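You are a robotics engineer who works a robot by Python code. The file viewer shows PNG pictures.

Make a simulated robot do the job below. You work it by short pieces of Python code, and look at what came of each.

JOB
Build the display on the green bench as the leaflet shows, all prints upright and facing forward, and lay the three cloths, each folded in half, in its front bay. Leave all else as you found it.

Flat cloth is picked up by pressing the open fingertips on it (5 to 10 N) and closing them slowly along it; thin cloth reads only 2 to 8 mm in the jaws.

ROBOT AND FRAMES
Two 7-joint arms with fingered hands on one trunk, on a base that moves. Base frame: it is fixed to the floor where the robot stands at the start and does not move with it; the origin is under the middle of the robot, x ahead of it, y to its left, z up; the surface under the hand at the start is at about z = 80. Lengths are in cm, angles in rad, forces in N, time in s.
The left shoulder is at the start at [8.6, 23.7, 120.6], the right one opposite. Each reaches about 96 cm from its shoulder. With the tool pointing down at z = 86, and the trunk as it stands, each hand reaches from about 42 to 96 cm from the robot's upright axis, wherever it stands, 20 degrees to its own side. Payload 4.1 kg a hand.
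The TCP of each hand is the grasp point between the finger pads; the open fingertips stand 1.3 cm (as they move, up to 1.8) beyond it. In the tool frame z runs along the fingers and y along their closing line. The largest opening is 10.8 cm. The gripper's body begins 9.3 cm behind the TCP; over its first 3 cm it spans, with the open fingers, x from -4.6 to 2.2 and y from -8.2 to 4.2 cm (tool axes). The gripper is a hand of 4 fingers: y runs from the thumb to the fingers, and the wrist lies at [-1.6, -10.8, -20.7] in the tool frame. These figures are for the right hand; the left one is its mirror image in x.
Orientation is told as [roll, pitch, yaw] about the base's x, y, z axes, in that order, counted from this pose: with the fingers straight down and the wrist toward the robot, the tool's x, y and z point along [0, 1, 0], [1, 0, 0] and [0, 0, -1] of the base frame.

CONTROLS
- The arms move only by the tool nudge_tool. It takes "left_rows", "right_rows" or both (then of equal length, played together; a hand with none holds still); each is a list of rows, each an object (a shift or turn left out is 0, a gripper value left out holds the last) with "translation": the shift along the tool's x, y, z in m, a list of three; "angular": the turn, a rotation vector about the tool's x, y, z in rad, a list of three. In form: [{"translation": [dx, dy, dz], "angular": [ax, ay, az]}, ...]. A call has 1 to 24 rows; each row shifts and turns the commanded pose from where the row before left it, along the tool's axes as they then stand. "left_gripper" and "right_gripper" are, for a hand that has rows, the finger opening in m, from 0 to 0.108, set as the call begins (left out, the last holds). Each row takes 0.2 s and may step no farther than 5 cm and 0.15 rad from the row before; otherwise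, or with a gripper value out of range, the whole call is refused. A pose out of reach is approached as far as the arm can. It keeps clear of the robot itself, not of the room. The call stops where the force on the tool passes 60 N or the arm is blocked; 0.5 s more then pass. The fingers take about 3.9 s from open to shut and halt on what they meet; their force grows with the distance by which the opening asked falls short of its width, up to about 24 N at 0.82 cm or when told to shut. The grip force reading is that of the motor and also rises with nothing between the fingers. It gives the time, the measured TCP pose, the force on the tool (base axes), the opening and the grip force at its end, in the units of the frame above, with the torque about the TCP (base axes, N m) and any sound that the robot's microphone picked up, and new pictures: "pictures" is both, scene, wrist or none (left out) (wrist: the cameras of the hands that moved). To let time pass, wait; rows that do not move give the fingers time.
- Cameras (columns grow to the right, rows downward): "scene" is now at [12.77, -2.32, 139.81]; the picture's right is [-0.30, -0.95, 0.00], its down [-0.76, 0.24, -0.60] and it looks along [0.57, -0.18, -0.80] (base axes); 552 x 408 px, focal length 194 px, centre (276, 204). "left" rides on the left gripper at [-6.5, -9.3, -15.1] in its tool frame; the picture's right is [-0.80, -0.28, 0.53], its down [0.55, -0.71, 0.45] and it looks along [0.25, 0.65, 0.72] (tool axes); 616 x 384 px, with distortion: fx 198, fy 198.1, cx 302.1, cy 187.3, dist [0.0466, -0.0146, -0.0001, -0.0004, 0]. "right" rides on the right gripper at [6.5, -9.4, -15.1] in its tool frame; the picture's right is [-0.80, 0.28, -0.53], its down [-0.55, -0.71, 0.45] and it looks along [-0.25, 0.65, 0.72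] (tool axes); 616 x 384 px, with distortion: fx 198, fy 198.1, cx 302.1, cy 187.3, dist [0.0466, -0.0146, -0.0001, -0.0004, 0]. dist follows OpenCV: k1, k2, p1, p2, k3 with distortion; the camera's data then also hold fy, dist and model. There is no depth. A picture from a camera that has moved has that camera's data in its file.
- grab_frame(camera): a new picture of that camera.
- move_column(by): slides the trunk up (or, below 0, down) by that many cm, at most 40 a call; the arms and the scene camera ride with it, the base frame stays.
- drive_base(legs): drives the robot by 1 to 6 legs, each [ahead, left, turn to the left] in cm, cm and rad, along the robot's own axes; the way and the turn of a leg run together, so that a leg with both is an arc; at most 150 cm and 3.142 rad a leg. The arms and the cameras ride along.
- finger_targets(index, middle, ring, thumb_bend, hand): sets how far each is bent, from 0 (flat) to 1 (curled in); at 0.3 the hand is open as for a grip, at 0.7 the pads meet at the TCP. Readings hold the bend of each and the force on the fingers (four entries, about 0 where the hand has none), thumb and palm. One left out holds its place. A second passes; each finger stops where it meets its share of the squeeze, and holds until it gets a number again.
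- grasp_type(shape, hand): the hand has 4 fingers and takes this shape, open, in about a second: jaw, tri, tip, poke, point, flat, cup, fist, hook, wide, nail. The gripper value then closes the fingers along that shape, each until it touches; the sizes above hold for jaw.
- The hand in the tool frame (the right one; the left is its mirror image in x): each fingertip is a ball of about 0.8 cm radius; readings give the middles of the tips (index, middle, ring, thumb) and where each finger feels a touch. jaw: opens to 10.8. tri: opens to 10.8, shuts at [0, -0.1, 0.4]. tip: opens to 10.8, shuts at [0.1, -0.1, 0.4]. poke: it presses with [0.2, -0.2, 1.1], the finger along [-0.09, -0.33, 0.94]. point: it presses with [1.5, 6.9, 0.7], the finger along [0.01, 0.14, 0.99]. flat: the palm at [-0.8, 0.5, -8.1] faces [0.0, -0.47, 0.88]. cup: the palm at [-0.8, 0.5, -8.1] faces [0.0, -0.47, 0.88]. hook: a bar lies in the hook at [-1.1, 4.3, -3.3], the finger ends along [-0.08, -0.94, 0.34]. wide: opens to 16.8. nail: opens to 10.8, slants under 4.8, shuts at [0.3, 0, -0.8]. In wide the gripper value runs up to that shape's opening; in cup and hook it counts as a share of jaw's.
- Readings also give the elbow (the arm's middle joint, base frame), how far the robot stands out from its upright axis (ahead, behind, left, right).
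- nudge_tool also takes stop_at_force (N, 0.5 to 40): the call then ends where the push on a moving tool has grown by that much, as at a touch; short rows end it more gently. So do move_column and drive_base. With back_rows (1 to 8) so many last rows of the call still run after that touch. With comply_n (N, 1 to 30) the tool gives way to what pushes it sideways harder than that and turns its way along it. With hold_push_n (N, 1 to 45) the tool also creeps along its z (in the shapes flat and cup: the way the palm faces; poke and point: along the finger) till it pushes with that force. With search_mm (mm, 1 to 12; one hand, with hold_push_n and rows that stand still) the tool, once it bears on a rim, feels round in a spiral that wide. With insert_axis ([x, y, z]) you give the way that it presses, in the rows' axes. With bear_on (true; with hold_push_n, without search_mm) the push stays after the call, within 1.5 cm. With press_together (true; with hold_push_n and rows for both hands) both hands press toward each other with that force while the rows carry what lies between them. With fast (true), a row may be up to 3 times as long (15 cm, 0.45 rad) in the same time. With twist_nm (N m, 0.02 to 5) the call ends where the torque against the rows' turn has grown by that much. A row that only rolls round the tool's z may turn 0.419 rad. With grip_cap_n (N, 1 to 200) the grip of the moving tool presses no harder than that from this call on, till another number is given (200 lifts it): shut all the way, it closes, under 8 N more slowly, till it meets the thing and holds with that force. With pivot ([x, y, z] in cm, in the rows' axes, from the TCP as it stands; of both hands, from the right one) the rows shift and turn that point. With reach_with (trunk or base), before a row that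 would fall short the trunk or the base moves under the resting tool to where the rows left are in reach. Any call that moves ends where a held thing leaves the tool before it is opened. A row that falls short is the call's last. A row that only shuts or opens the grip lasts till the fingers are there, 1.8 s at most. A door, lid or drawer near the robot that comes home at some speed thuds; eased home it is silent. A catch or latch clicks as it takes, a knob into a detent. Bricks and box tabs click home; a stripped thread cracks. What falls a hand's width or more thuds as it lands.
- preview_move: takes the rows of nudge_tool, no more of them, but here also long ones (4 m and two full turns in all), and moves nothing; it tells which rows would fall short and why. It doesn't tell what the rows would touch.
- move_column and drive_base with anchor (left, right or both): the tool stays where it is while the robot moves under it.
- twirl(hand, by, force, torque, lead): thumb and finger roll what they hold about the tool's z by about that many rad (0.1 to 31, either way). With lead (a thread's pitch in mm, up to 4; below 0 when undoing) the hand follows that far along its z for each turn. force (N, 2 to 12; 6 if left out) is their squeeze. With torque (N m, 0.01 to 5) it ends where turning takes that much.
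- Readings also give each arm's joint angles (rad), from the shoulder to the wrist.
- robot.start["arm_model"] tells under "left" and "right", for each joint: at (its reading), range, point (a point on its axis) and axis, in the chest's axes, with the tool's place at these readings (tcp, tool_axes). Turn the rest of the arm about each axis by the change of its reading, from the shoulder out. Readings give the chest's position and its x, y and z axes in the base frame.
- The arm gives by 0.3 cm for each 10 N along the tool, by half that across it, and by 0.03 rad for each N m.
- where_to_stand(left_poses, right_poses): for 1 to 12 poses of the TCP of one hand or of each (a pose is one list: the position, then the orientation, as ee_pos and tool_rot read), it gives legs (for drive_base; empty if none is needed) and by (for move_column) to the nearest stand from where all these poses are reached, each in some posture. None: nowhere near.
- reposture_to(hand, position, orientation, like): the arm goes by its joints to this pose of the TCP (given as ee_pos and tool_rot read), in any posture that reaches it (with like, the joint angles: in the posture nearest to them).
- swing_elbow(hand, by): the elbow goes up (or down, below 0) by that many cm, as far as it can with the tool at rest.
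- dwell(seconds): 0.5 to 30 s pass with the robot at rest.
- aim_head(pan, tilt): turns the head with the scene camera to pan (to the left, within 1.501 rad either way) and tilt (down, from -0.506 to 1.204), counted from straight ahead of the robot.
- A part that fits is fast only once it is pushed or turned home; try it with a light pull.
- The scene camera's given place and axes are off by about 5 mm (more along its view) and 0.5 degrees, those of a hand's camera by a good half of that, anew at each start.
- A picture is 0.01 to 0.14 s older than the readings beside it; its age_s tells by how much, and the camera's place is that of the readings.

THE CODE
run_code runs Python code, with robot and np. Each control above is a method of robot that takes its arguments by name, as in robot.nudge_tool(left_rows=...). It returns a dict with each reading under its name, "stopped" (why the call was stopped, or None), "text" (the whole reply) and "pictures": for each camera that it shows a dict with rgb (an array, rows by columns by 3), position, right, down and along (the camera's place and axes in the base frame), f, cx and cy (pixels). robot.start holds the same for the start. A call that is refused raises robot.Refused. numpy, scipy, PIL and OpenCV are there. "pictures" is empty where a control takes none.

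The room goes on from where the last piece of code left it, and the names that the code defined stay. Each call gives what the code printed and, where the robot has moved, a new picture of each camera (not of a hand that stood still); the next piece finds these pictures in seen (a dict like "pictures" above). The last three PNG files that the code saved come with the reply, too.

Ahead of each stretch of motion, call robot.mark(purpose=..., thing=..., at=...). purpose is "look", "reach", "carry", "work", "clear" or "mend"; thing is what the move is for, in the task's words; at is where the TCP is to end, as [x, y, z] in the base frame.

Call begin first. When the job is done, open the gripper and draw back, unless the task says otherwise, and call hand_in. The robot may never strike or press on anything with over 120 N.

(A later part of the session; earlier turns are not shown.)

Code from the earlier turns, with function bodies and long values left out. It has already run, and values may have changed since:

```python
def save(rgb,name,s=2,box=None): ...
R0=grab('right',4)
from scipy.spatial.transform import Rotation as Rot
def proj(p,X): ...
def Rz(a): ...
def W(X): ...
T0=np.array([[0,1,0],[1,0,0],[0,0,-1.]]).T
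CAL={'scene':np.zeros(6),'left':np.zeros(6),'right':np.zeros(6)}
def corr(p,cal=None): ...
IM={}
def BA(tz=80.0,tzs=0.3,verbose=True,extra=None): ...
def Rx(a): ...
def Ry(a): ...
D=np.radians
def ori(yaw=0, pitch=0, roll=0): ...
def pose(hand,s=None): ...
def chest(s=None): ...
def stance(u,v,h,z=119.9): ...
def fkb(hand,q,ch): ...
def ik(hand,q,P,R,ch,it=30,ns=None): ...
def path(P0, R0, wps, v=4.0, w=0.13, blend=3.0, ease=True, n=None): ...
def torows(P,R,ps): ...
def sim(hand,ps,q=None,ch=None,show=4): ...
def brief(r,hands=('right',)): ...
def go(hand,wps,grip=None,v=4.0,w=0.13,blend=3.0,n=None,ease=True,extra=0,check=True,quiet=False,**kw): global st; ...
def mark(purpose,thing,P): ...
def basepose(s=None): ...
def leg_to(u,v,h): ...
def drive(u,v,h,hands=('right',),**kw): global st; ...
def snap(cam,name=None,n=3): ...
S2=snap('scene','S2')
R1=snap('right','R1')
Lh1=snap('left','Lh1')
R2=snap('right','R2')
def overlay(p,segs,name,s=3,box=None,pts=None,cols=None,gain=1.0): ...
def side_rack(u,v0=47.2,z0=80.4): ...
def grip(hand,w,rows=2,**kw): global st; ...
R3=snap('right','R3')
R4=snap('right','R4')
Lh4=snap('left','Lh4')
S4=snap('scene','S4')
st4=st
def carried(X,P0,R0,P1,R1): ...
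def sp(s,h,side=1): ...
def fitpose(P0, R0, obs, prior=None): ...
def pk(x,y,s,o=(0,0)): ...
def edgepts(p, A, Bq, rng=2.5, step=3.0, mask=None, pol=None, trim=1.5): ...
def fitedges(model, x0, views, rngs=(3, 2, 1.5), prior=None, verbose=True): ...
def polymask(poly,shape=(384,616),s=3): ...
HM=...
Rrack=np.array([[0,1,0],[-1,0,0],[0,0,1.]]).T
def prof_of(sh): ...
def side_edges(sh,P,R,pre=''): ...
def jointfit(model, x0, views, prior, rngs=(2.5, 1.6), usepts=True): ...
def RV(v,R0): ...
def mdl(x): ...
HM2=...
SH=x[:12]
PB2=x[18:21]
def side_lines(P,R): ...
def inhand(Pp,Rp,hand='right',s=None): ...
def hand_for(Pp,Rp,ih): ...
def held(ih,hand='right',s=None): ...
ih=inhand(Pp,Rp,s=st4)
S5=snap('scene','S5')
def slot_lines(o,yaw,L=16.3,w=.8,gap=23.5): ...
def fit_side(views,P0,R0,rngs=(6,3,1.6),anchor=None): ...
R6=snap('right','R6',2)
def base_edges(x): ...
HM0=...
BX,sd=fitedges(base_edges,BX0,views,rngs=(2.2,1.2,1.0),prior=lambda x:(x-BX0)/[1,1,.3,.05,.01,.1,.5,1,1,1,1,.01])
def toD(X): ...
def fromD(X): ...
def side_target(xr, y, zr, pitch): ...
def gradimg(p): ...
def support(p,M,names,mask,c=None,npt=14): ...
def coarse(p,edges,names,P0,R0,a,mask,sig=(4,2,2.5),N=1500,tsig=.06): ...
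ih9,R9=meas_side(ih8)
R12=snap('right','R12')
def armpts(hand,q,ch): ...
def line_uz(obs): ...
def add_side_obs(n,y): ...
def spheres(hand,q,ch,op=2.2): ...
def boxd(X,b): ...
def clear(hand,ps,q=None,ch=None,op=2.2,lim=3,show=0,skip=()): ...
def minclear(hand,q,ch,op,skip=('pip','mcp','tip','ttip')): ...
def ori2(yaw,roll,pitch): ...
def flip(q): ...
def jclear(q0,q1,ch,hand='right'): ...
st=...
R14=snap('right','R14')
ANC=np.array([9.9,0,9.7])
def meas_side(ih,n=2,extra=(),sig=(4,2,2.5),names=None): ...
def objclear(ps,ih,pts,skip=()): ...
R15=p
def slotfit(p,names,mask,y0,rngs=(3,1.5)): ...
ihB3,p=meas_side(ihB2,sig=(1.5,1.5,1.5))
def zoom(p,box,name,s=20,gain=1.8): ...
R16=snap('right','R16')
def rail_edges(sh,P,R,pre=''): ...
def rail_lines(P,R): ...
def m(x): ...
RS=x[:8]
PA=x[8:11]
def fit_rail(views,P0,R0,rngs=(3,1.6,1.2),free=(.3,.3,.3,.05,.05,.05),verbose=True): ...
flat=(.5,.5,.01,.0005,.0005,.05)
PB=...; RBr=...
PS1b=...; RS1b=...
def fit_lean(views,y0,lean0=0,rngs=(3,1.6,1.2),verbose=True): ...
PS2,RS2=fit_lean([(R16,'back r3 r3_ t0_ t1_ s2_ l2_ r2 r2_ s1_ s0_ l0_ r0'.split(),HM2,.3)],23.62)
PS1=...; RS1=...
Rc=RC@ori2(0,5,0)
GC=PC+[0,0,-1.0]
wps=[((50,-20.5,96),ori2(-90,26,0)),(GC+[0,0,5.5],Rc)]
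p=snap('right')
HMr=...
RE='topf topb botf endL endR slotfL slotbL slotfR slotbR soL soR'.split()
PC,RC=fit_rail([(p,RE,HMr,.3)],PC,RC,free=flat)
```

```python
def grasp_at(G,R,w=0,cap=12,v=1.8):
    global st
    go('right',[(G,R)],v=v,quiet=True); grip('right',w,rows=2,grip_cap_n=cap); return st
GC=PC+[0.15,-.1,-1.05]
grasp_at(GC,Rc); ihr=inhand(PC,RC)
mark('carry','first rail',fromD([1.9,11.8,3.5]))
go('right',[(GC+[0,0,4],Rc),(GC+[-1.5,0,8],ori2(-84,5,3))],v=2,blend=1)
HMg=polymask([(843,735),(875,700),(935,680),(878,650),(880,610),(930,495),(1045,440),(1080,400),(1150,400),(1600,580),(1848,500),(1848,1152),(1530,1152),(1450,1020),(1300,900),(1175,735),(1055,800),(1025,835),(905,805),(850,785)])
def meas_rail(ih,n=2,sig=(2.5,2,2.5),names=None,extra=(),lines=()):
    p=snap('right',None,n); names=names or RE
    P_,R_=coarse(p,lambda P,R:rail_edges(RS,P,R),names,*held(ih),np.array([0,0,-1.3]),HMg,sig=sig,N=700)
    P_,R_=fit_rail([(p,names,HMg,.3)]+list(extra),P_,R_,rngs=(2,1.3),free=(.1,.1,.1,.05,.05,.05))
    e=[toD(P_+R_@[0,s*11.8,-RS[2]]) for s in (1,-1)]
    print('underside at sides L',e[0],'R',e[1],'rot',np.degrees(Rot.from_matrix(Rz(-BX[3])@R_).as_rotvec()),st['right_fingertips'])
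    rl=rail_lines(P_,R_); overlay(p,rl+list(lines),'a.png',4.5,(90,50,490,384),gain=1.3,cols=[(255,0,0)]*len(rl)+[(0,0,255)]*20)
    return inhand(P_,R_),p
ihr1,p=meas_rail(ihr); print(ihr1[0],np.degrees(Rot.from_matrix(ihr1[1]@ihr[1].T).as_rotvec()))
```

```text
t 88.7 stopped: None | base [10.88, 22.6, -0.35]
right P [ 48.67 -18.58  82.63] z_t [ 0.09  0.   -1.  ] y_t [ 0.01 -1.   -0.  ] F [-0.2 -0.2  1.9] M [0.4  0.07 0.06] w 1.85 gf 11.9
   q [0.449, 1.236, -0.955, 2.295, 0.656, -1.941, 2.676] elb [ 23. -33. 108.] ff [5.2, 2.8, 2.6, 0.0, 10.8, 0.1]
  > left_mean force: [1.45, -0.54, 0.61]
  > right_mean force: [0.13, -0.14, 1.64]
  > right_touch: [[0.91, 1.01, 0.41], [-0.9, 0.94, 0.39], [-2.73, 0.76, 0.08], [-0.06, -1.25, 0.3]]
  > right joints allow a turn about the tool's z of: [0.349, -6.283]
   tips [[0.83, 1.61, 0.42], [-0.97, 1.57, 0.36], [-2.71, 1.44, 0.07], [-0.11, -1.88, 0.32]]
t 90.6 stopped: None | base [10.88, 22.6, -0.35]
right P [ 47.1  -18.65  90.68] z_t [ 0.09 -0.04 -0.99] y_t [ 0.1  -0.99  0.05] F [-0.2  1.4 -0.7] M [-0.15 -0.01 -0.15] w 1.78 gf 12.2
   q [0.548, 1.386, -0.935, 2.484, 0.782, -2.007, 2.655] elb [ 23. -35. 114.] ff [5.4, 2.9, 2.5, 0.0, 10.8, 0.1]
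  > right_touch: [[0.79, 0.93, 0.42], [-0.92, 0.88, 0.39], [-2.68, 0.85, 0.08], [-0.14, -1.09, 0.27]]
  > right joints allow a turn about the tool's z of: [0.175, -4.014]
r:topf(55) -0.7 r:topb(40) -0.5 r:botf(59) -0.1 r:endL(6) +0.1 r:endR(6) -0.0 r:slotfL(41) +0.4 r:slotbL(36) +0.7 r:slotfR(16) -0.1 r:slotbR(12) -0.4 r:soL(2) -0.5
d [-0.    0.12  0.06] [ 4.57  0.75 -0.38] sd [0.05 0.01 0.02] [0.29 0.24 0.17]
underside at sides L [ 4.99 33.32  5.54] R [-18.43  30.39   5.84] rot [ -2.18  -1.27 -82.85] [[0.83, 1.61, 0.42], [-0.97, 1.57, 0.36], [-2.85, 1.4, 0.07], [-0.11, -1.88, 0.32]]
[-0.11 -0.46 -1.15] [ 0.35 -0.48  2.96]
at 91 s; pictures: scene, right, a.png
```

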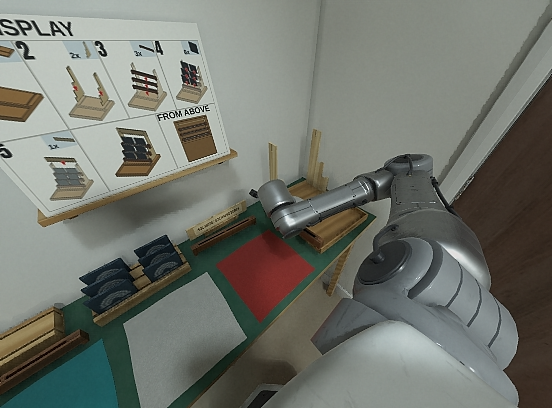

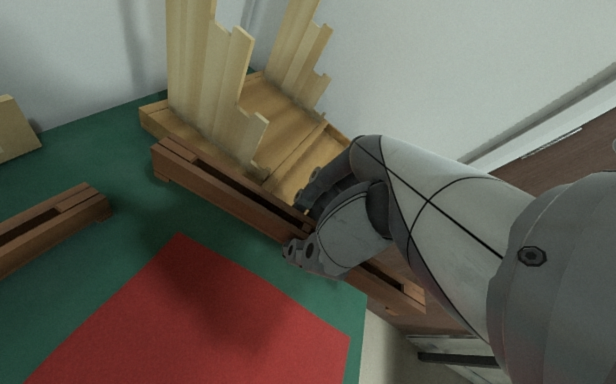

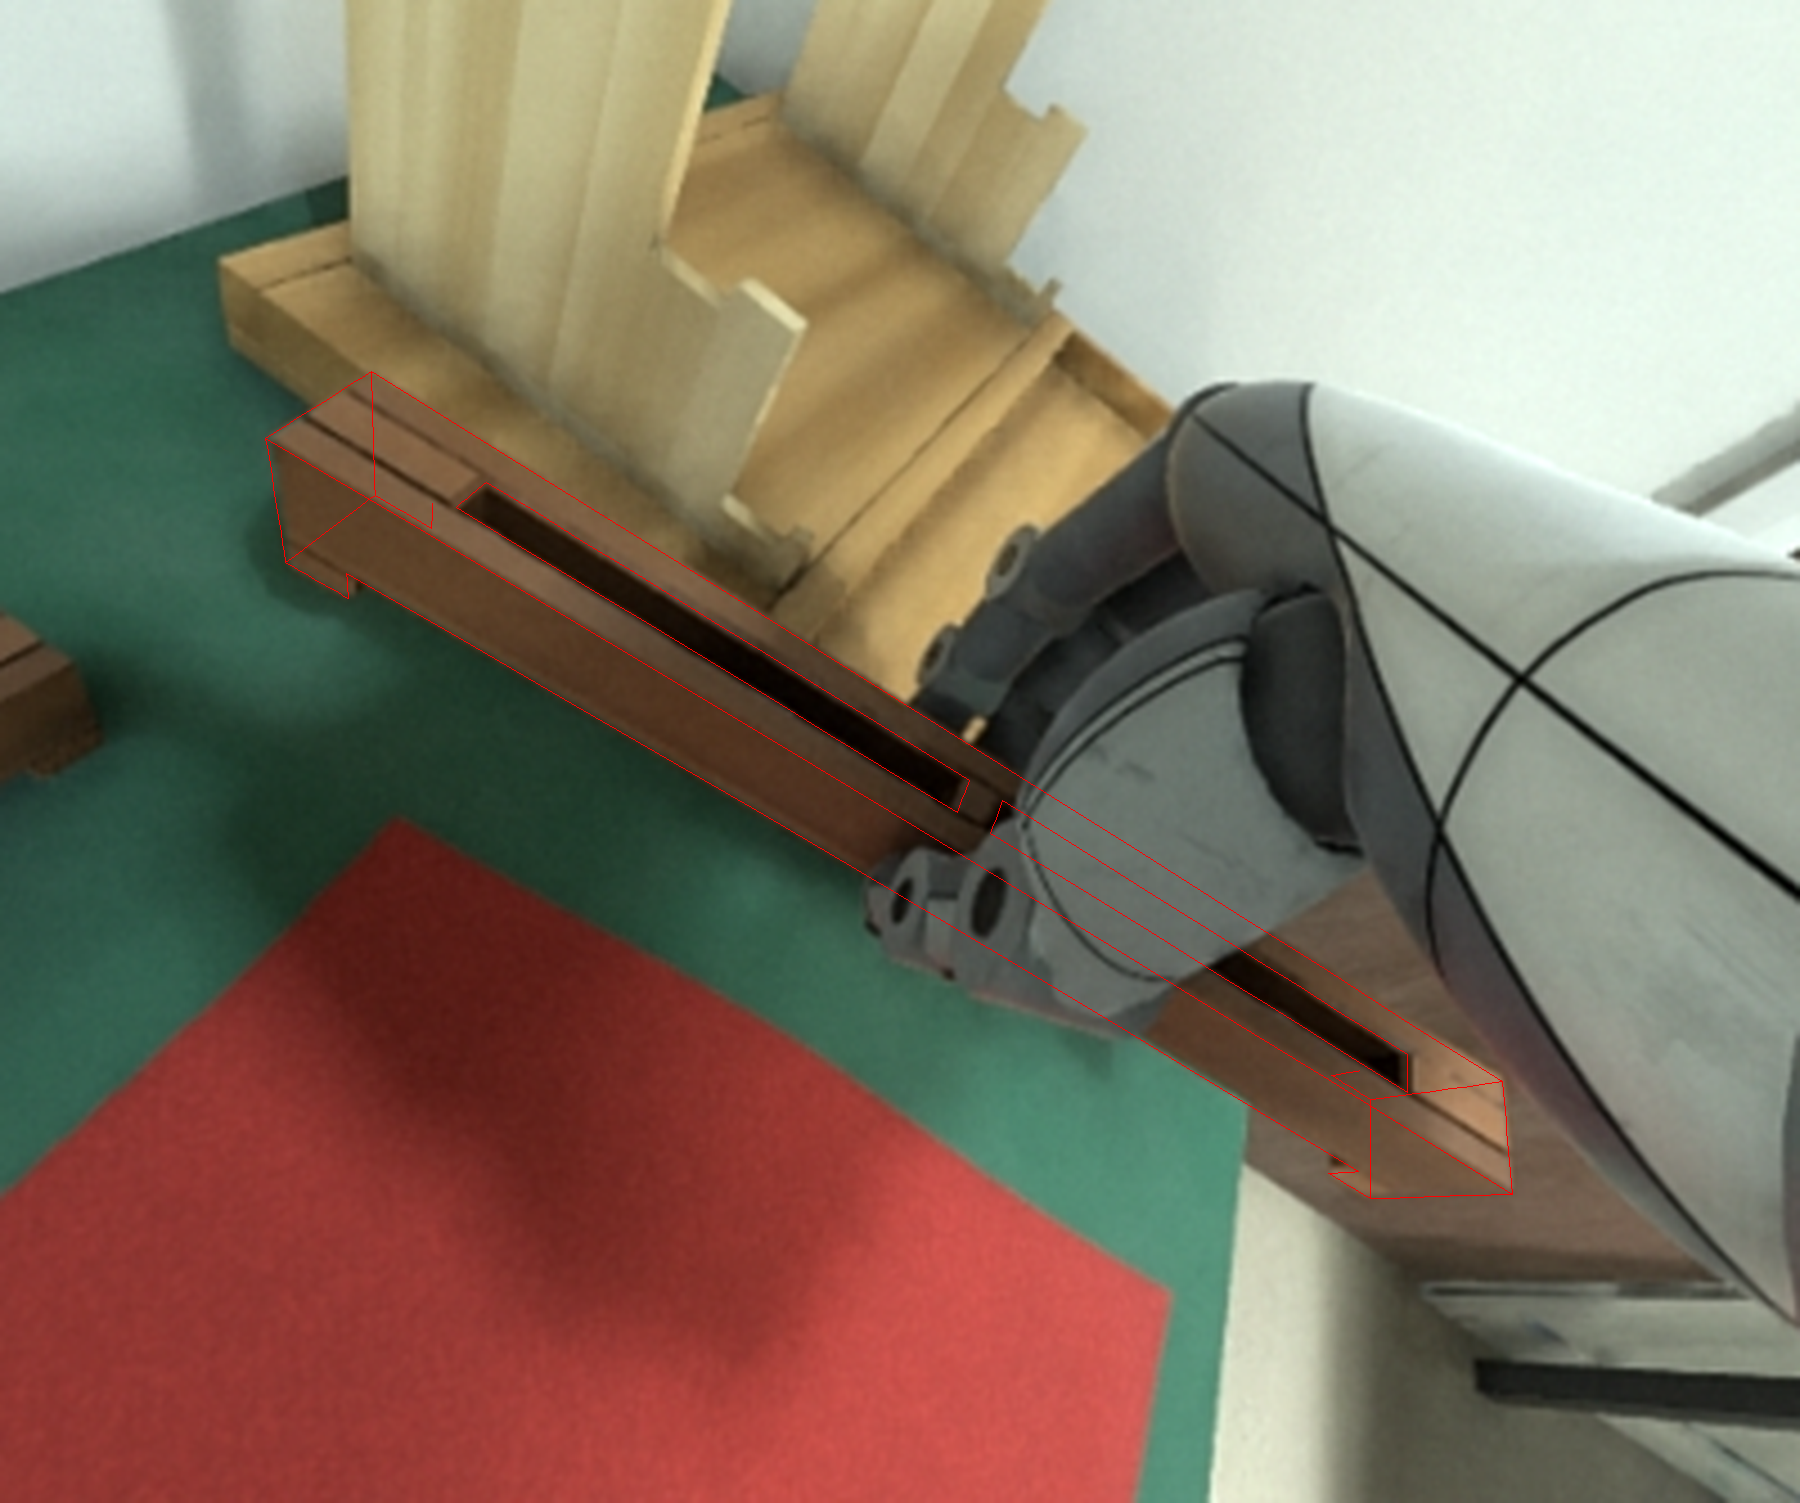

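```python
R17=p
P_,R_=held(ihr1)
for names in (RE,'topf topb botf endL endR vfL vfR footfL footfR'.split(),'botf endL endR vfL vfR slotfL slotfR topb footfL'.split()):
    a,b=fit_rail([(p,names,HMg,.3)],P_,R_,rngs=(2,1.3),free=(.5,.5,.5,.05,.05,.05)); i_=inhand(a,b); print(i_[0],(i_[0]+i_[1]@[0,0,-1.4]))
print('plate centre y in tool',ihB3[0]+ihB3[1]@ANC, ih9[0]+ih9[1]@[8.6,0,8.8])
zoom(p,(140,120,220,200),'a.png',16,2.2); zoom(p,(360,265,440,335),'b.png',16,1.8)
```

```text
r:topf(56) -0.7 r:topb(40) -0.4 r:botf(59) -0.1 r:endL(6) +0.1 r:endR(6) +0.1 r:slotfL(41) +0.3 r:slotbL(36) +0.7 r:slotfR(16) -0.1 r:slotbR(12) -0.3 r:soL(2) -0.2 r:soR(2) -0.8
d [-0.06  0.02  0.04] [-0.26 -0.3   0.2 ] sd [0.04 0.01 0.02] [0.29 0.21 0.14]
[-0.16 -0.48 -1.19] [-0.3  -0.49  0.21]
r:topf(55) +0.1 r:topb(40) -0.1 r:botf(61) +0.2 r:endL(6) +0.3 r:endR(6) -0.0 r:vfL(8) +0.3 r:vfR(2) -0.7 r:footfL(5) -0.2 r:footfR(2) +0.2
d [ 0.03 -0.08 -0.02] [ 0.91  0.22 -0.04] sd [0.05 0.02 0.02] [0.24 0.27 0.17]
[-0.09 -0.37 -1.12] [-0.24 -0.41  0.27]
r:botf(60) +0.1 r:endL(6) +0.5 r:endR(6) +0.0 r:vfL(9) +0.4 r:vfR(1) -0.2 r:slotfL(41) +0.3 r:slotfR(16) -0.0 r:topb(40) -0.3 r:footfL(5) -0.4
d [-0.14  0.03  0.05] [-1.1  -0.66  0.42] sd [0.06 0.02 0.03] [0.29 0.29 0.18]
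[-0.24 -0.5  -1.21] [-0.36 -0.48  0.18]
plate centre y in tool [-0.05 -0.53  0.38] [ 0.09 -0.48  0.07]
at 91 s; pictures: a.png, b.png
```

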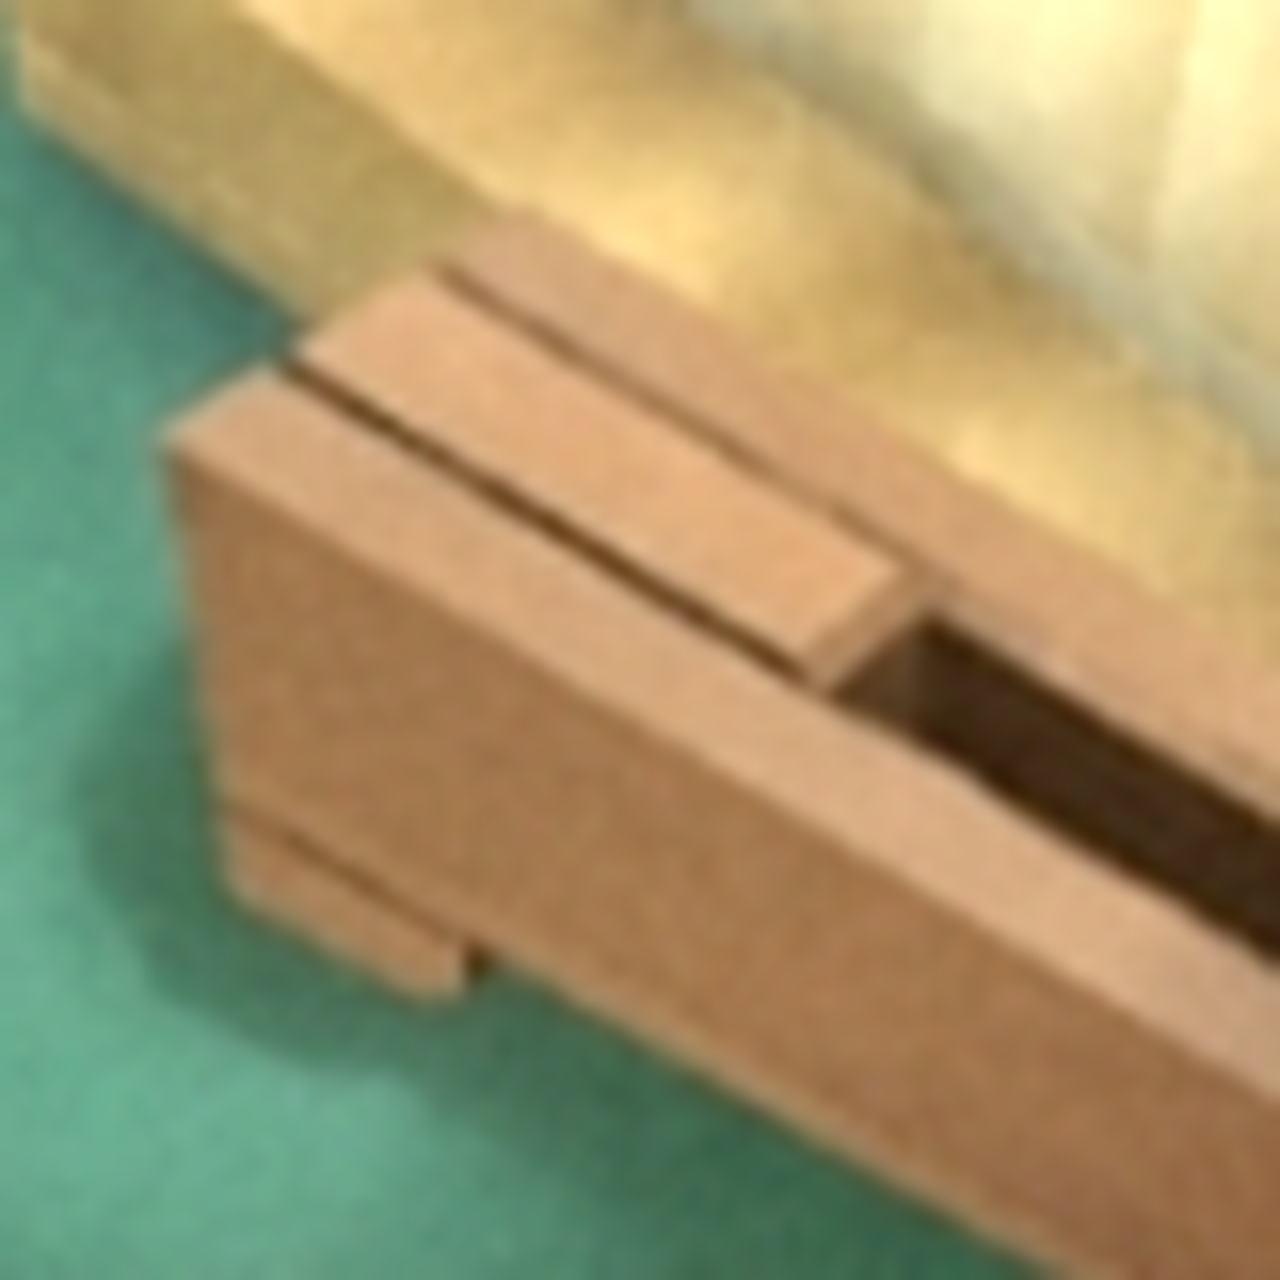

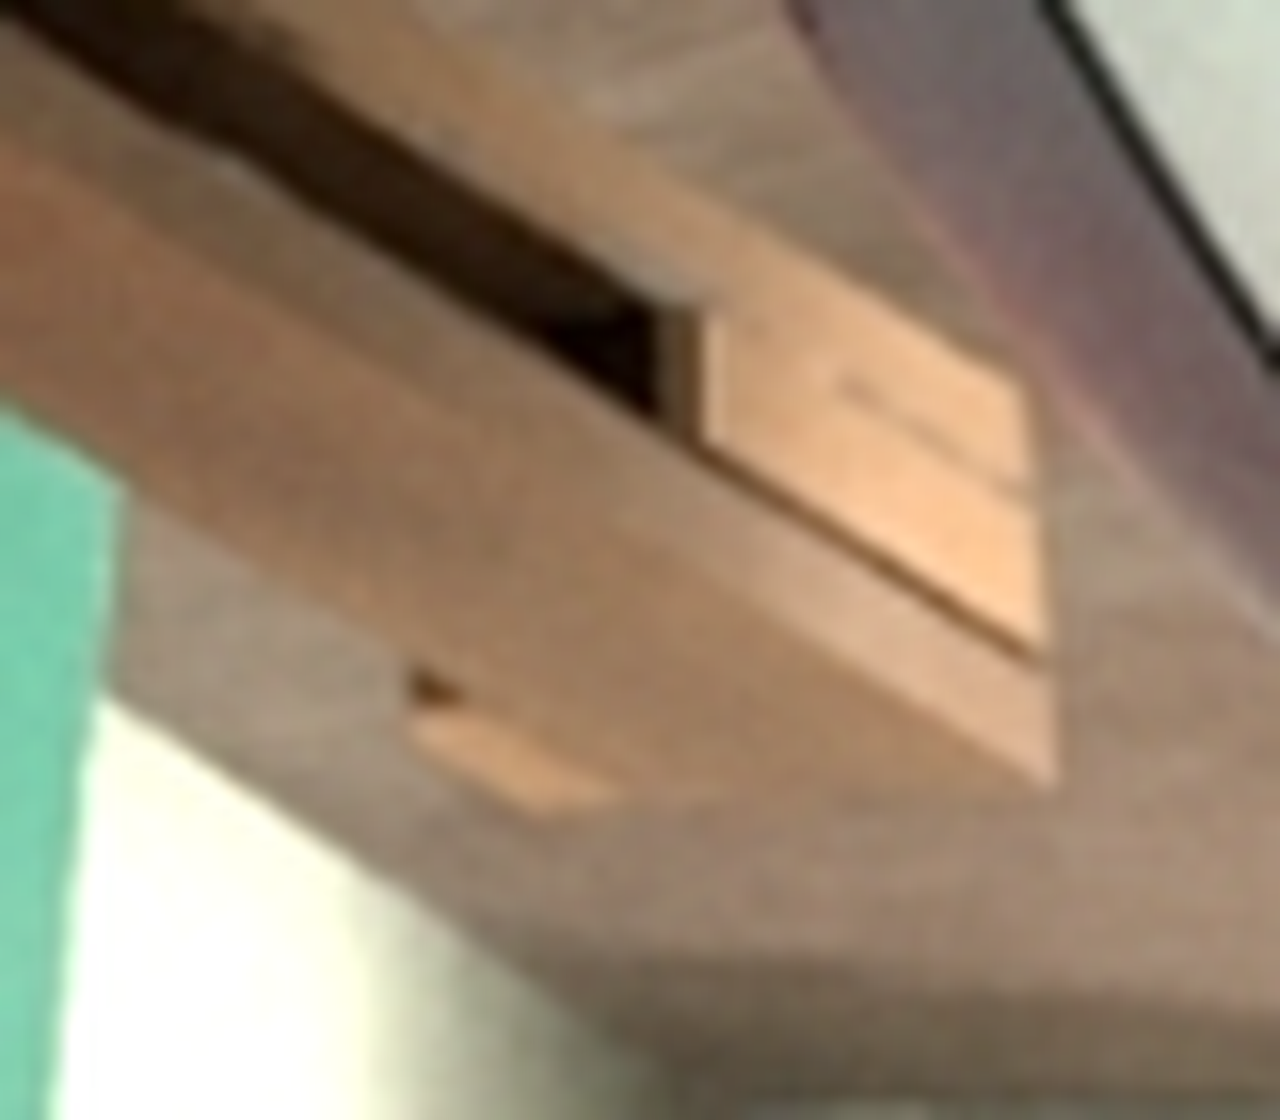

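```python
IM['R17']=R17; IM['R15']=R15
def tool_cam(p,cam='right'):
    c=corr(p); return c
c=corr(R2); 
PR2=np.array([65.24,49.07,95.92]); RR2=ori(0,0,45)
print('tips proj',proj(c,W(PR2+np.array([[0.88,1.91,0.39],[-1.08,1.94,0.39]])@RR2.T))*3+1)
SH1=SH.copy(); BX1=BX.copy()
P17,R17r=pose('right'); P4,R4r=pose('right',st4)
Pr0,Rr0=held(ihr1); Pp4,Rp4=held(ih,s=st4)
def mdl(x):
    M={}
    bx=BX1.copy(); bx[[0,1,2,3,6,7,8]]=x[:7]; bx[9]=-1.51; M.update(base_edges(bx))
    f=lambda X:bx[:3]+np.asarray(X,float)@Rz(bx[3]).T
    for n,y,l in (('SR',0,x[7]),('SL',bx[6],x[8])):
        R=Rz(bx[3])@Rx(l); M.update(side_edges(SH1,f([x[9],y,-1.0+x[10]])-R@[0,0,.95],R,n))
    M.update(side_edges(SH1,x[11:14],RV(x[14:17],Rrack),'B'))
    M.update(side_edges(SH1,x[17:20],RV(x[20:23],Rp4),'H'))
    M.update(rail_edges(RS,x[23:26],RV(x[26:29],Rr0),'r'))
    M.update(rail_edges(RS,np.r_[x[29:31],83.72],Rz(x[31]),'A'))
    M.update(rail_edges(RS,np.r_[x[32:34],83.72],Rz(x[34]),'Q'))
    return M
x0=np.r_[BX[[0,1,2,3,6,7,8]],D(-.13),D(-1.28),.15,0,PB2,0,0,0,Pp4,0,0,0,Pr0,0,0,0,PA[:2],0,PB[:2],D(-4.1)]
def prior(x):
    Ph,Rh=x[17:20],RV(x[20:23],Rp4); c1=P4+R4r@[0,-.14,.35]; Pr,Rr=x[23:26],RV(x[26:29],Rr0); c2=P17+R17r@[0,-.14,.35]
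    return np.r_[(x-x0)[:7]/[1,1,.3,.02,.3,.3,.3],(x[9]-.12)/.05,x[10]/.2,x[14]/.003,((c1-Ph)@Rh[:,1])/.05,((c2-Pr)@Rr[:,0])/.05]
def pre(p,l): return [p+a for a in l.split()]
RM17=HMg|polymask([(440,430),(520,390),(1280,870),(1280,950),(1180,950),(450,530)])
views=[(R2,pre('B','back r3 r3_ t0_ t1_ s2_ l2_ r2_')+pre('A','topb botf endL endR'),HM2,.3),(R3,pre('B','back r3_ s2_ l2_ r2_')+pre('A','topb botf endL endR'),HM,.3),
(R4,pre('H','back r3 r3_ s2_ l2_ r2 r1 s0_ r0 bot')+pre('B','t0_ t1_ r3_'),HM,.3),(R14,pre('B','back r3_ t0_ t1_ s2_ l2_ r2_ s1_ l1_')+pre('A','topb botf endL'),HM2,.3),
(Lh1,pre('B','l2_ r2')+pre('A','botf endL vfR'),None,.4),(Lh4,pre('H','back r3 s2_ r1 s0_ r0 bot'),None,.4),(S4,pre('H','back bot t0_ t1_'),None,.5),
(R6,['Rl','Rrf','backm','div'],HM,.3),(R1,['Ll','Lr','Rl','Rr','backr','div','leftb']+pre('Q','topb botf endL'),HM0,.35),(R0,['Ll','Lr','back','leftb']+pre('Q','topb botf endL'),HM0,.35),
(S5,['Ll','Lr','leftb'],None,.6),(S2,['Ll','Lr','Rl','Rr','back','div','leftb'],None,.6),
(R12,pre('SR','back r3_ t0_ t1_ s2_ l2_ r2 r2_')+['backm','div'],HM2,.3),(R16,pre('SL','back r3 r3_ t0_ t1_ s2_ l2_ r2 r2_ s0_')+pre('SR','back r3 t0_ t1_ l2_ r2'),HM2,.3),
(R17,pre('SL','back r2_ s1_ l1_ r1_')+pre('SR','r2 s1_ r1')+pre('Q','endR topb'),RM17,.3),(R17,pre('r','topf topb botf endL endR vfL vfR footfL'),HMg,.3)]
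CAL_old={k:v.copy() for k,v in CAL.items()}
x,sd=jointfit(mdl,x0,views,prior,rngs=(2.2,1.4))
print(x-x0); print(sd)
```

```text
tips proj [[893.72 629.5 ]
 [940.17 659.19]]
scene [0.28 0.25 0.6 ] [-0.13 -0.38 -0.48]
left [ 0.32  0.02 -0.43] [ 0.44  0.16 -0.  ]
right [-0.01 -0.12  0.21] [0.02 0.31 0.08]
table 80.0056549894758
R2:Bback(68)+0.2 R2:Br3(54)-0.1 R2:Br3_(52)-0.1 R2:Bt0_(7)-0.7 R2:Bt1_(3)-0.7 R2:Bs2_(4)-0.3 R2:Bl2_(3)-0.2 R2:Br2_(12)-0.1 R2:Atopb(61)-0.3 R2:Abotf(46)-0.0 R2:AendL(6)+0.3 R2:AendR(8)+0.0 R3:Bback(63)-0.1 R3:Br3_(43)+0.0 R3:Bs2_(6)+0.2 R3:Bl2_(5)-0.1 R3:Br2_(14)+0.0 R3:Atopb(87)-0.1 R3:Abotf(78)+0.3 R3:AendL(7)+0.0 R3:AendR(12)-0.2 R4:Hback(106)+0.1 R4:Hr3(64)+0.0 R4:Hr3_(62)+0.0 R4:Hs2_(6)+0.0 R4:Hl2_(8)-0.0 R4:Hr2(20)+0.0 R4:Hr1(4)-0.0 R4:Hs0_(9)+0.0 R4:Hr0(7)+0.0 R4:Hbot(46)-0.1 R4:Bt0_(8)+0.3 R4:Bt1_(5)+0.4 R4:Br3_(44)-0.1 R14:Bback(54)-0.2 R14:Br3_(28)+0.2 R14:Bt0_(4)-0.1 R14:Bt1_(3)-0.4 R14:Bs2_(3)-0.1 R14:Bl2_(3)+0.8 R14:Br2_(2)+0.0 R14:Bs1_(2)+0.3 R14:Bl1_(2)+0.3 R14:Atopb(31)-0.1 R14:Abotf(29)+0.3 R14:AendL(4)+0.4 Lh1:Bl2_(4)+0.8 Lh1:Br2(8)-0.1 Lh1:Abotf(47)+0.1 Lh1:AendL(2)+0.0 Lh1:AvfR(5)+0.1 Lh4:Hback(52)-0.2 Lh4:Hr3(12)-0.2 Lh4:Hs2_(6)+0.1 Lh4:Hr1(13)+0.0 Lh4:Hs0_(6)-0.1 Lh4:Hr0(9)+0.0 Lh4:Hbot(39)+0.3 S4:Hback(30)-0.1 S4:Hbot(14)+0.1 S4:Ht0_(2)+0.5 S4:Ht1_(2)+0.3 R6:Rl(46)-0.0 R6:Rrf(19)-0.0 R6:backm(39)-0.0 R6:div(31)-0.0 R1:Ll(21)+0.1 R1:Lr(22)+0.1 R1:Rl(24)+0.0 R1:Rr(14)-0.2 R1:backr(18)-0.2 R1:div(24)+0.1 R1:leftb(26)-0.1 R1:Qtopb(35)-0.3 R1:Qbotf(34)+0.2 R1:QendL(3)-0.2 R0:Ll(26)-0.2 R0:Lr(25)+0.1 R0:back(36)-0.1 R0:leftb(31)+0.1 R0:Qtopb(39)-0.3 R0:Qbotf(36)+0.0 R0:QendL(3)+0.1 S5:Ll(7)-0.2 S5:Lr(9)+1.1 S5:leftb(20)-0.1 S2:Ll(13)-0.0 S2:Lr(4)-0.1 S2:Rl(15)-0.0 S2:Rr(9)-0.0 S2:back(24)-0.1 S2:div(30)+0.0 S2:leftb(29)+0.0 R12:SRback(76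)+0.1 R12:SRr3_(53)+0.1 R12:SRt0_(5)-0.2 R12:SRt1_(2)+0.1 R12:SRs2_(2)-0.0 R12:SRl2_(4)-0.2 R12:SRr2(14)-0.0 R12:SRr2_(14)+0.0 R12:backm(41)+0.1 R12:div(32)-0.0 R16:SLback(72)+0.1 R16:SLr3(50)+0.0 R16:SLr3_(49)+0.1 R16:SLt0_(6)+0.3 R16:SLt1_(3)+0.1 R16:SLs2_(5)-0.4 R16:SLl2_(3)-0.4 R16:SLr2(9)+0.3 R16:SLr2_(8)+0.1 R16:SLs0_(4)+0.1 R16:SRback(44)-0.1 R16:SRr3(28)-0.2 R16:SRt0_(4)-0.6 R16:SRt1_(2)-0.3 R16:SRl2_(3)+0.7 R16:SRr2(7)+0.2 R17:SLback(44)+0.4 R17:SLr2_(22)-0.2 R17:SLs1_(5)+0.5 R17:SLl1_(5)+0.3 R17:SLr1_(13)+0.1 R17:SRr2(14)-0.1 R17:SRs1_(4)+0.3 R17:SRr1(11)+0.2 R17:QendR(8)+0.0 R17:Qtopb(47)+0.1 R17:rtopf(55)+0.1 R17:rtopb(40)-0.1 R17:rbotf(60)+0.2 R17:rendL(6)+0.2 R17:rendR(6)-0.0 R17:rvfL(8)+0.3 R17:rvfR(2)-0.6 R17:rfootfL(5)-0.2
cal sd [0.1  0.1  0.05 0.   0.   0.   0.06 0.09 0.05 0.   0.   0.   0.02 0.02 0.02 0.   0.   0.  ]
[-0.06 -0.06  0.   -0.    0.08  0.   -0.13  0.    0.   -0.08 -0.02  0.07 -0.06 -0.05  0.   -0.   -0.    0.08 -0.05 -0.03 -0.    0.   -0.   -0.01
 -0.22  0.    0.01  0.   -0.    0.16 -0.02 -0.    0.21 -0.04 -0.01]
[0.02 0.02 0.03 0.   0.02 0.02 0.03 0.   0.   0.02 0.03 0.05 0.04 0.02 0.   0.   0.   0.02 0.02 0.02 0.   0.   0.   0.07 0.03 0.03 0.01 0.01 0.
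 0.02 0.02 0.   0.02 0.02 0.  ]
at 91 s; pictures: none, as the robot has not moved
```

```python
import inspect
print(np.round(x,3)); print(BX)
brief(st,('right','left'))
```

```text
[ 51.13 -50.59  83.36  -0.08  23.58  17.58   2.95   0.    -0.02   0.07  -0.02  71.14  47.04  80.79   0.    -0.    -0.    60.94  45.43  88.91  -0.
   0.    -0.    46.83 -18.38  91.79   0.01   0.    -0.    60.03  57.92  -0.    65.21  -1.18  -0.08]
[ 51.19 -50.53  83.36  -0.07  16.3    0.73  23.5   17.57   3.08  -1.51 -18.53   0.7 ]
t 90.6 stopped: None | base [10.88, 22.6, -0.35]
right P [ 47.1  -18.65  90.68] z_t [ 0.09 -0.04 -0.99] y_t [ 0.1  -0.99  0.05] F [-0.2  1.4 -0.7] M [-0.15 -0.01 -0.15] w 1.78 gf 12.2
   q [0.548, 1.386, -0.935, 2.484, 0.782, -2.007, 2.655] elb [ 23. -35. 114.] ff [5.4, 2.9, 2.5, 0.0, 10.8, 0.1]
left P [ 46.02  74.78 102.05] z_t [ 0.  0. -1.] y_t [1. 0. 0.] F [1.5 0.  0.5] M [ 0.15  0.26 -0.13] w 5.96 gf 0.1
   q [-0.37, 1.299, 0.527, 2.389, 1.168, -1.307, 0.586] elb [  4.  86. 112.] ff [0.1, 0.0, 0.1, 0.0, 0.0, 0.0]
  > right_touch: [[0.79, 0.93, 0.42], [-0.92, 0.88, 0.39], [-2.68, 0.85, 0.08], [-0.14, -1.09, 0.27]]
  > right joints allow a turn about the tool's z of: [0.175, -4.014]
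at 91 s; pictures: none, as the robot has not moved
```

```python
xc=x.copy()
BX[[0,1,2,3,6,7,8]]=xc[:7]; print(np.round(BX,3),np.degrees(BX[3]),np.degrees(xc[7:9]))
PA[:2]=xc[29:31]; PB[:2]=xc[32:34]; yawB=xc[34]
Pr,Rr=xc[23:26],RV(xc[26:29],Rr0)
ihr1=inhand(Pr,Rr); print(ihr1[0],np.degrees(Rot.from_matrix(Rr).as_rotvec()))
print(Rr)
RD=Rz(BX[3])
def seat(i): return fromD([1.84+4.23*i,BX[6]/2,1.8+5.95*i+RS[2]])
for i in range(3): print(seat(i))
Pg,Rg=hand_for(seat(0),RD,ihr1); print(Pg,Rg)
print(toD(Pr))
p=snap('scene'); save(p['rgb'],'a.png',2)
p=snap('right'); save(p['rgb'],'b.png',2)
```

```text
[ 51.13 -50.59  83.36  -0.08  16.3    0.73  23.58  17.58   2.95  -1.51 -18.53   0.7 ] -4.402544236382897 [ 0.03 -1.2 ]
[-0.15 -0.24 -1.14] [ -1.76  -0.46 -87.28]
[[ 0.05  1.    0.01]
 [-1.    0.05  0.03]
 [ 0.02 -0.02  1.  ]]
[ 53.87 -38.97  87.9 ]
[ 58.09 -39.3   93.85]
[ 62.31 -39.62  99.8 ]
[ 54.15 -38.72  86.79] [[ 0.02  1.    0.03]
 [ 0.99 -0.02  0.1 ]
 [ 0.1   0.02 -0.99]]
[-6.77 31.78  8.43]
at 91 s; pictures: a.png, b.png
```

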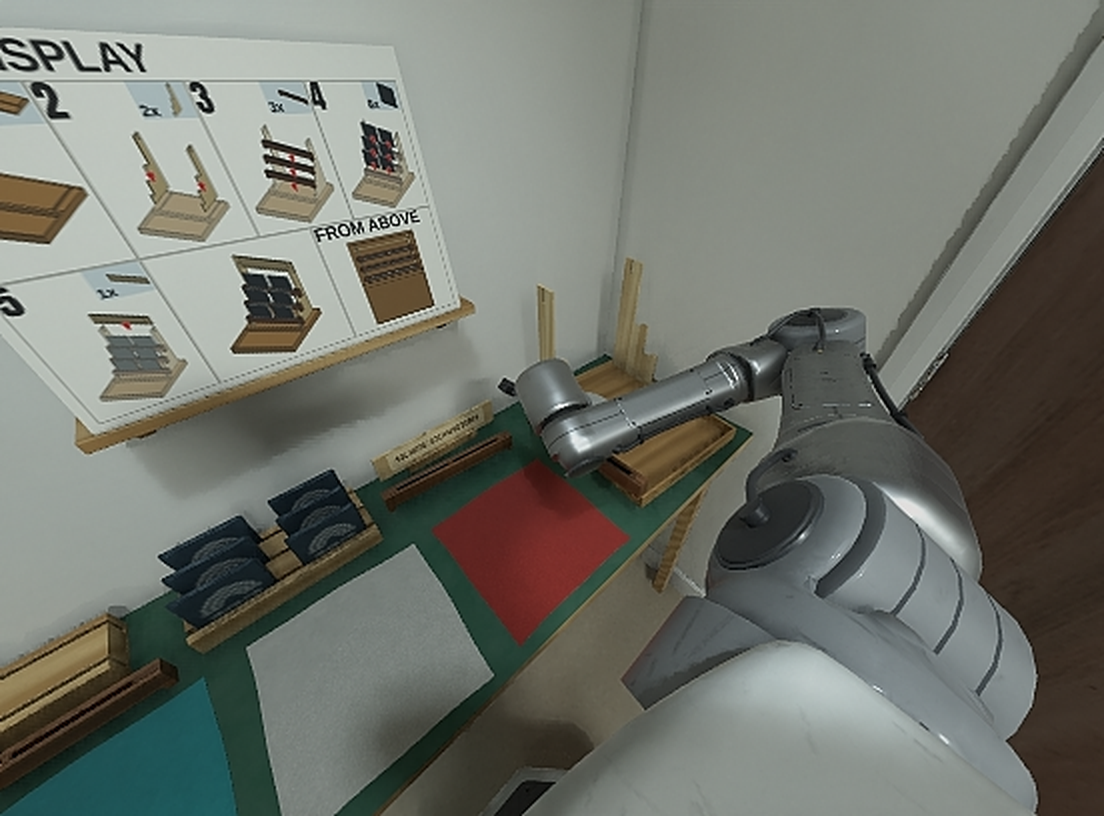

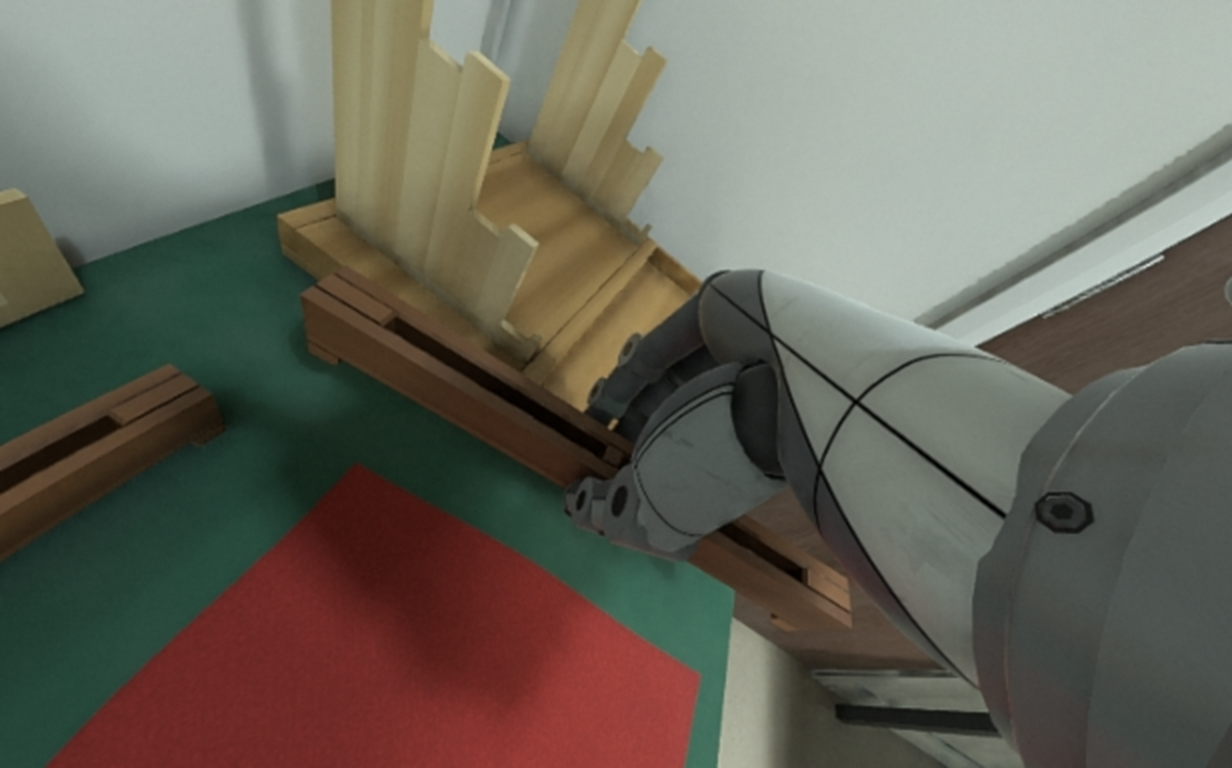

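```python
L_=RS[0]; railpts=np.array([[a*1.11,b,c] for a in(-1,1) for b in np.linspace(-L_/2,L_/2,28) for c in (0,-2.74)]+[[a*1.11,b*yy,-3.63] for a in(-1,1) for b in (-1,1) for yy in (12.3,13.55)])
def rw(XD,yaw=None,ih=None,roll=0):
    R=(RD if yaw is None else Rz(D(yaw)))@Rx(D(roll))
    return hand_for(fromD(XD),R,ih)
wps=[rw([-6.5,22,8.6],-42,ihr1),rw([-2.5,12.5,8],None,ihr1),rw([0.9,11.8,7.4],None,ihr1)]
P,R=pose('right'); ps=path(P,R,wps,v=3.2,w=.11)
q=clear('right',ps,show=3); objclear(ps,ihr1,railpts)
ps2=path(*wps[-1],[rw([1.84,11.8,4.54],None,ihr1)],v=1); clear('right',ps2,q=q,show=3)
print(robot.preview_move(right_rows=torows(P,R,ps))['text'])
```

```text
2 [ 47.  -21.2  90.7] [ 0.42  1.51 -0.89  2.48  0.64 -1.76  2.42] elb [ 18. -36. 118.] err 0.0
5 [ 46.8 -24.9  90.8] [ 0.25  1.76 -0.88  2.43  0.49 -1.26  2.22] elb [ 13. -37. 126.] err 0.0
8 [ 47.  -28.8  90.8] [ 0.13  1.95 -0.93  2.29  0.3  -0.72  2.12] elb [ 11. -35. 132.] err 0.0
11 [ 48.4 -33.3  90.5] [ 0.12  1.98 -0.98  2.03  0.15 -0.25  1.99] elb [ 11. -35. 133.] err 0.0
14 [ 50.7 -37.7  90.1] [-0.08  1.84 -0.68  1.6  -0.43  0.26  2.29] elb [ 11. -37. 128.] err 0.0
16 [ 53.2 -38.6  89.6] [ 0.13  1.76 -0.79  1.47 -0.63  0.37  2.43] elb [ 13. -37. 125.] err 0.0
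rows 17 ikerr 0.0 []
obj [('sLa', (1.0, 16)), ('sLb', (1.0, 16)), ('sRa', (1.0, 16)), ('sRb', (1.0, 16)), ('base', (3.8, 16))]
2 [ 53.7 -38.7  88.2] [ 0.16  1.72 -0.81  1.44 -0.67  0.37  2.44] elb [ 13. -37. 124.] err 0.0
5 [ 54.1 -38.7  86.8] [ 0.19  1.68 -0.83  1.41 -0.7   0.38  2.44] elb [ 13. -37. 122.] err 0.0
rows 6 ikerr 0.0 [(('tip', 'base'), (2.0, 5)), (('ttip', 'base'), (2.3, 5))]
every row is in reach
right fingertips at the last pose, as now bent (base frame): [[38.3, -54.6, 89.4], [37.5, -56.2, 89.3], [36.7, -57.9, 89.5], [34.8, -54.2, 89.4]]
at 91 s; pictures: scene
```

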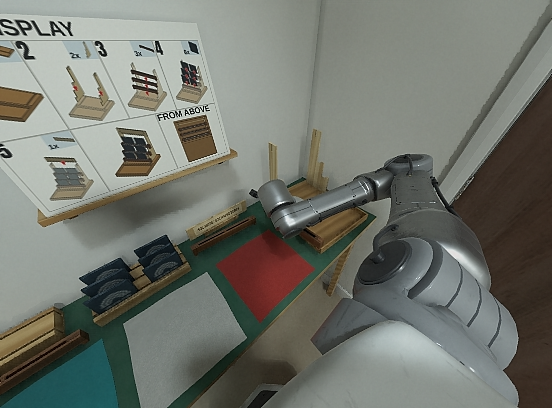

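```python
mark('carry','first rail',wps[-1][0])
go('right',wps,v=3.2,w=.11)
def sides_now(ll=-1.2,lr=0.0):
    out=[]
    for y0,a in ((0,lr),(BX[6],ll)):
        R=RD@Rx(D(a)); P=fromD([.1,y0,-1.0])-R@[0,0,.95]; out+=side_lines(P,R)
    return out
NR='topf topb botf endL endR vfL vfR footfL footfR'.split()
ihr1b,p=meas_rail(ihr1,names=NR,lines=sides_now()); IM['R18']=p
```

```text
t 95.3 stopped: None | base [10.88, 22.6, -0.35]
right P [ 53.29 -38.58  89.7 ] z_t [ 0.03  0.1  -0.99] y_t [ 1.   -0.03  0.03] F [-1.   0.7 -0.1] M [ 0.04 -0.13 -0.09] w 1.78 gf 12.0
   q [0.372, 1.812, -1.121, 1.545, -0.394, 0.284, 2.232] elb [ 13. -37. 127.] ff [5.5, 2.8, 2.4, 0.0, 10.7, 0.0]
  > right_touch: [[0.84, 1.04, 0.4], [-1.02, 0.86, 0.36], [-2.65, 0.82, 0.02], [-0.07, -1.18, 0.32]]
  > right joints allow a turn about the tool's z of: [0.0, -5.76]
r:topf(65) +0.0 r:topb(57) +0.0 r:botf(51) +0.2 r:endL(9) +0.2 r:endR(6) -0.1 r:vfL(9) +0.4 r:vfR(10) -0.1 r:footfL(5) -0.2 r:footfR(2) +0.3
d [ 0.03  0.05 -0.07] [-0.22 -0.43 -0.04] sd [0.02 0.04 0.02] [0.22 0.23 0.13]
underside at sides L [ 1.03 23.66  4.8 ] R [1.23 0.06 4.68] rot [ 0.3  -0.99  0.48] [[0.88, 1.58, 0.43], [-0.97, 1.57, 0.36], [-2.85, 1.4, 0.07], [-0.11, -1.88, 0.32]]
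at 95 s; pictures: scene, right, a.png
```

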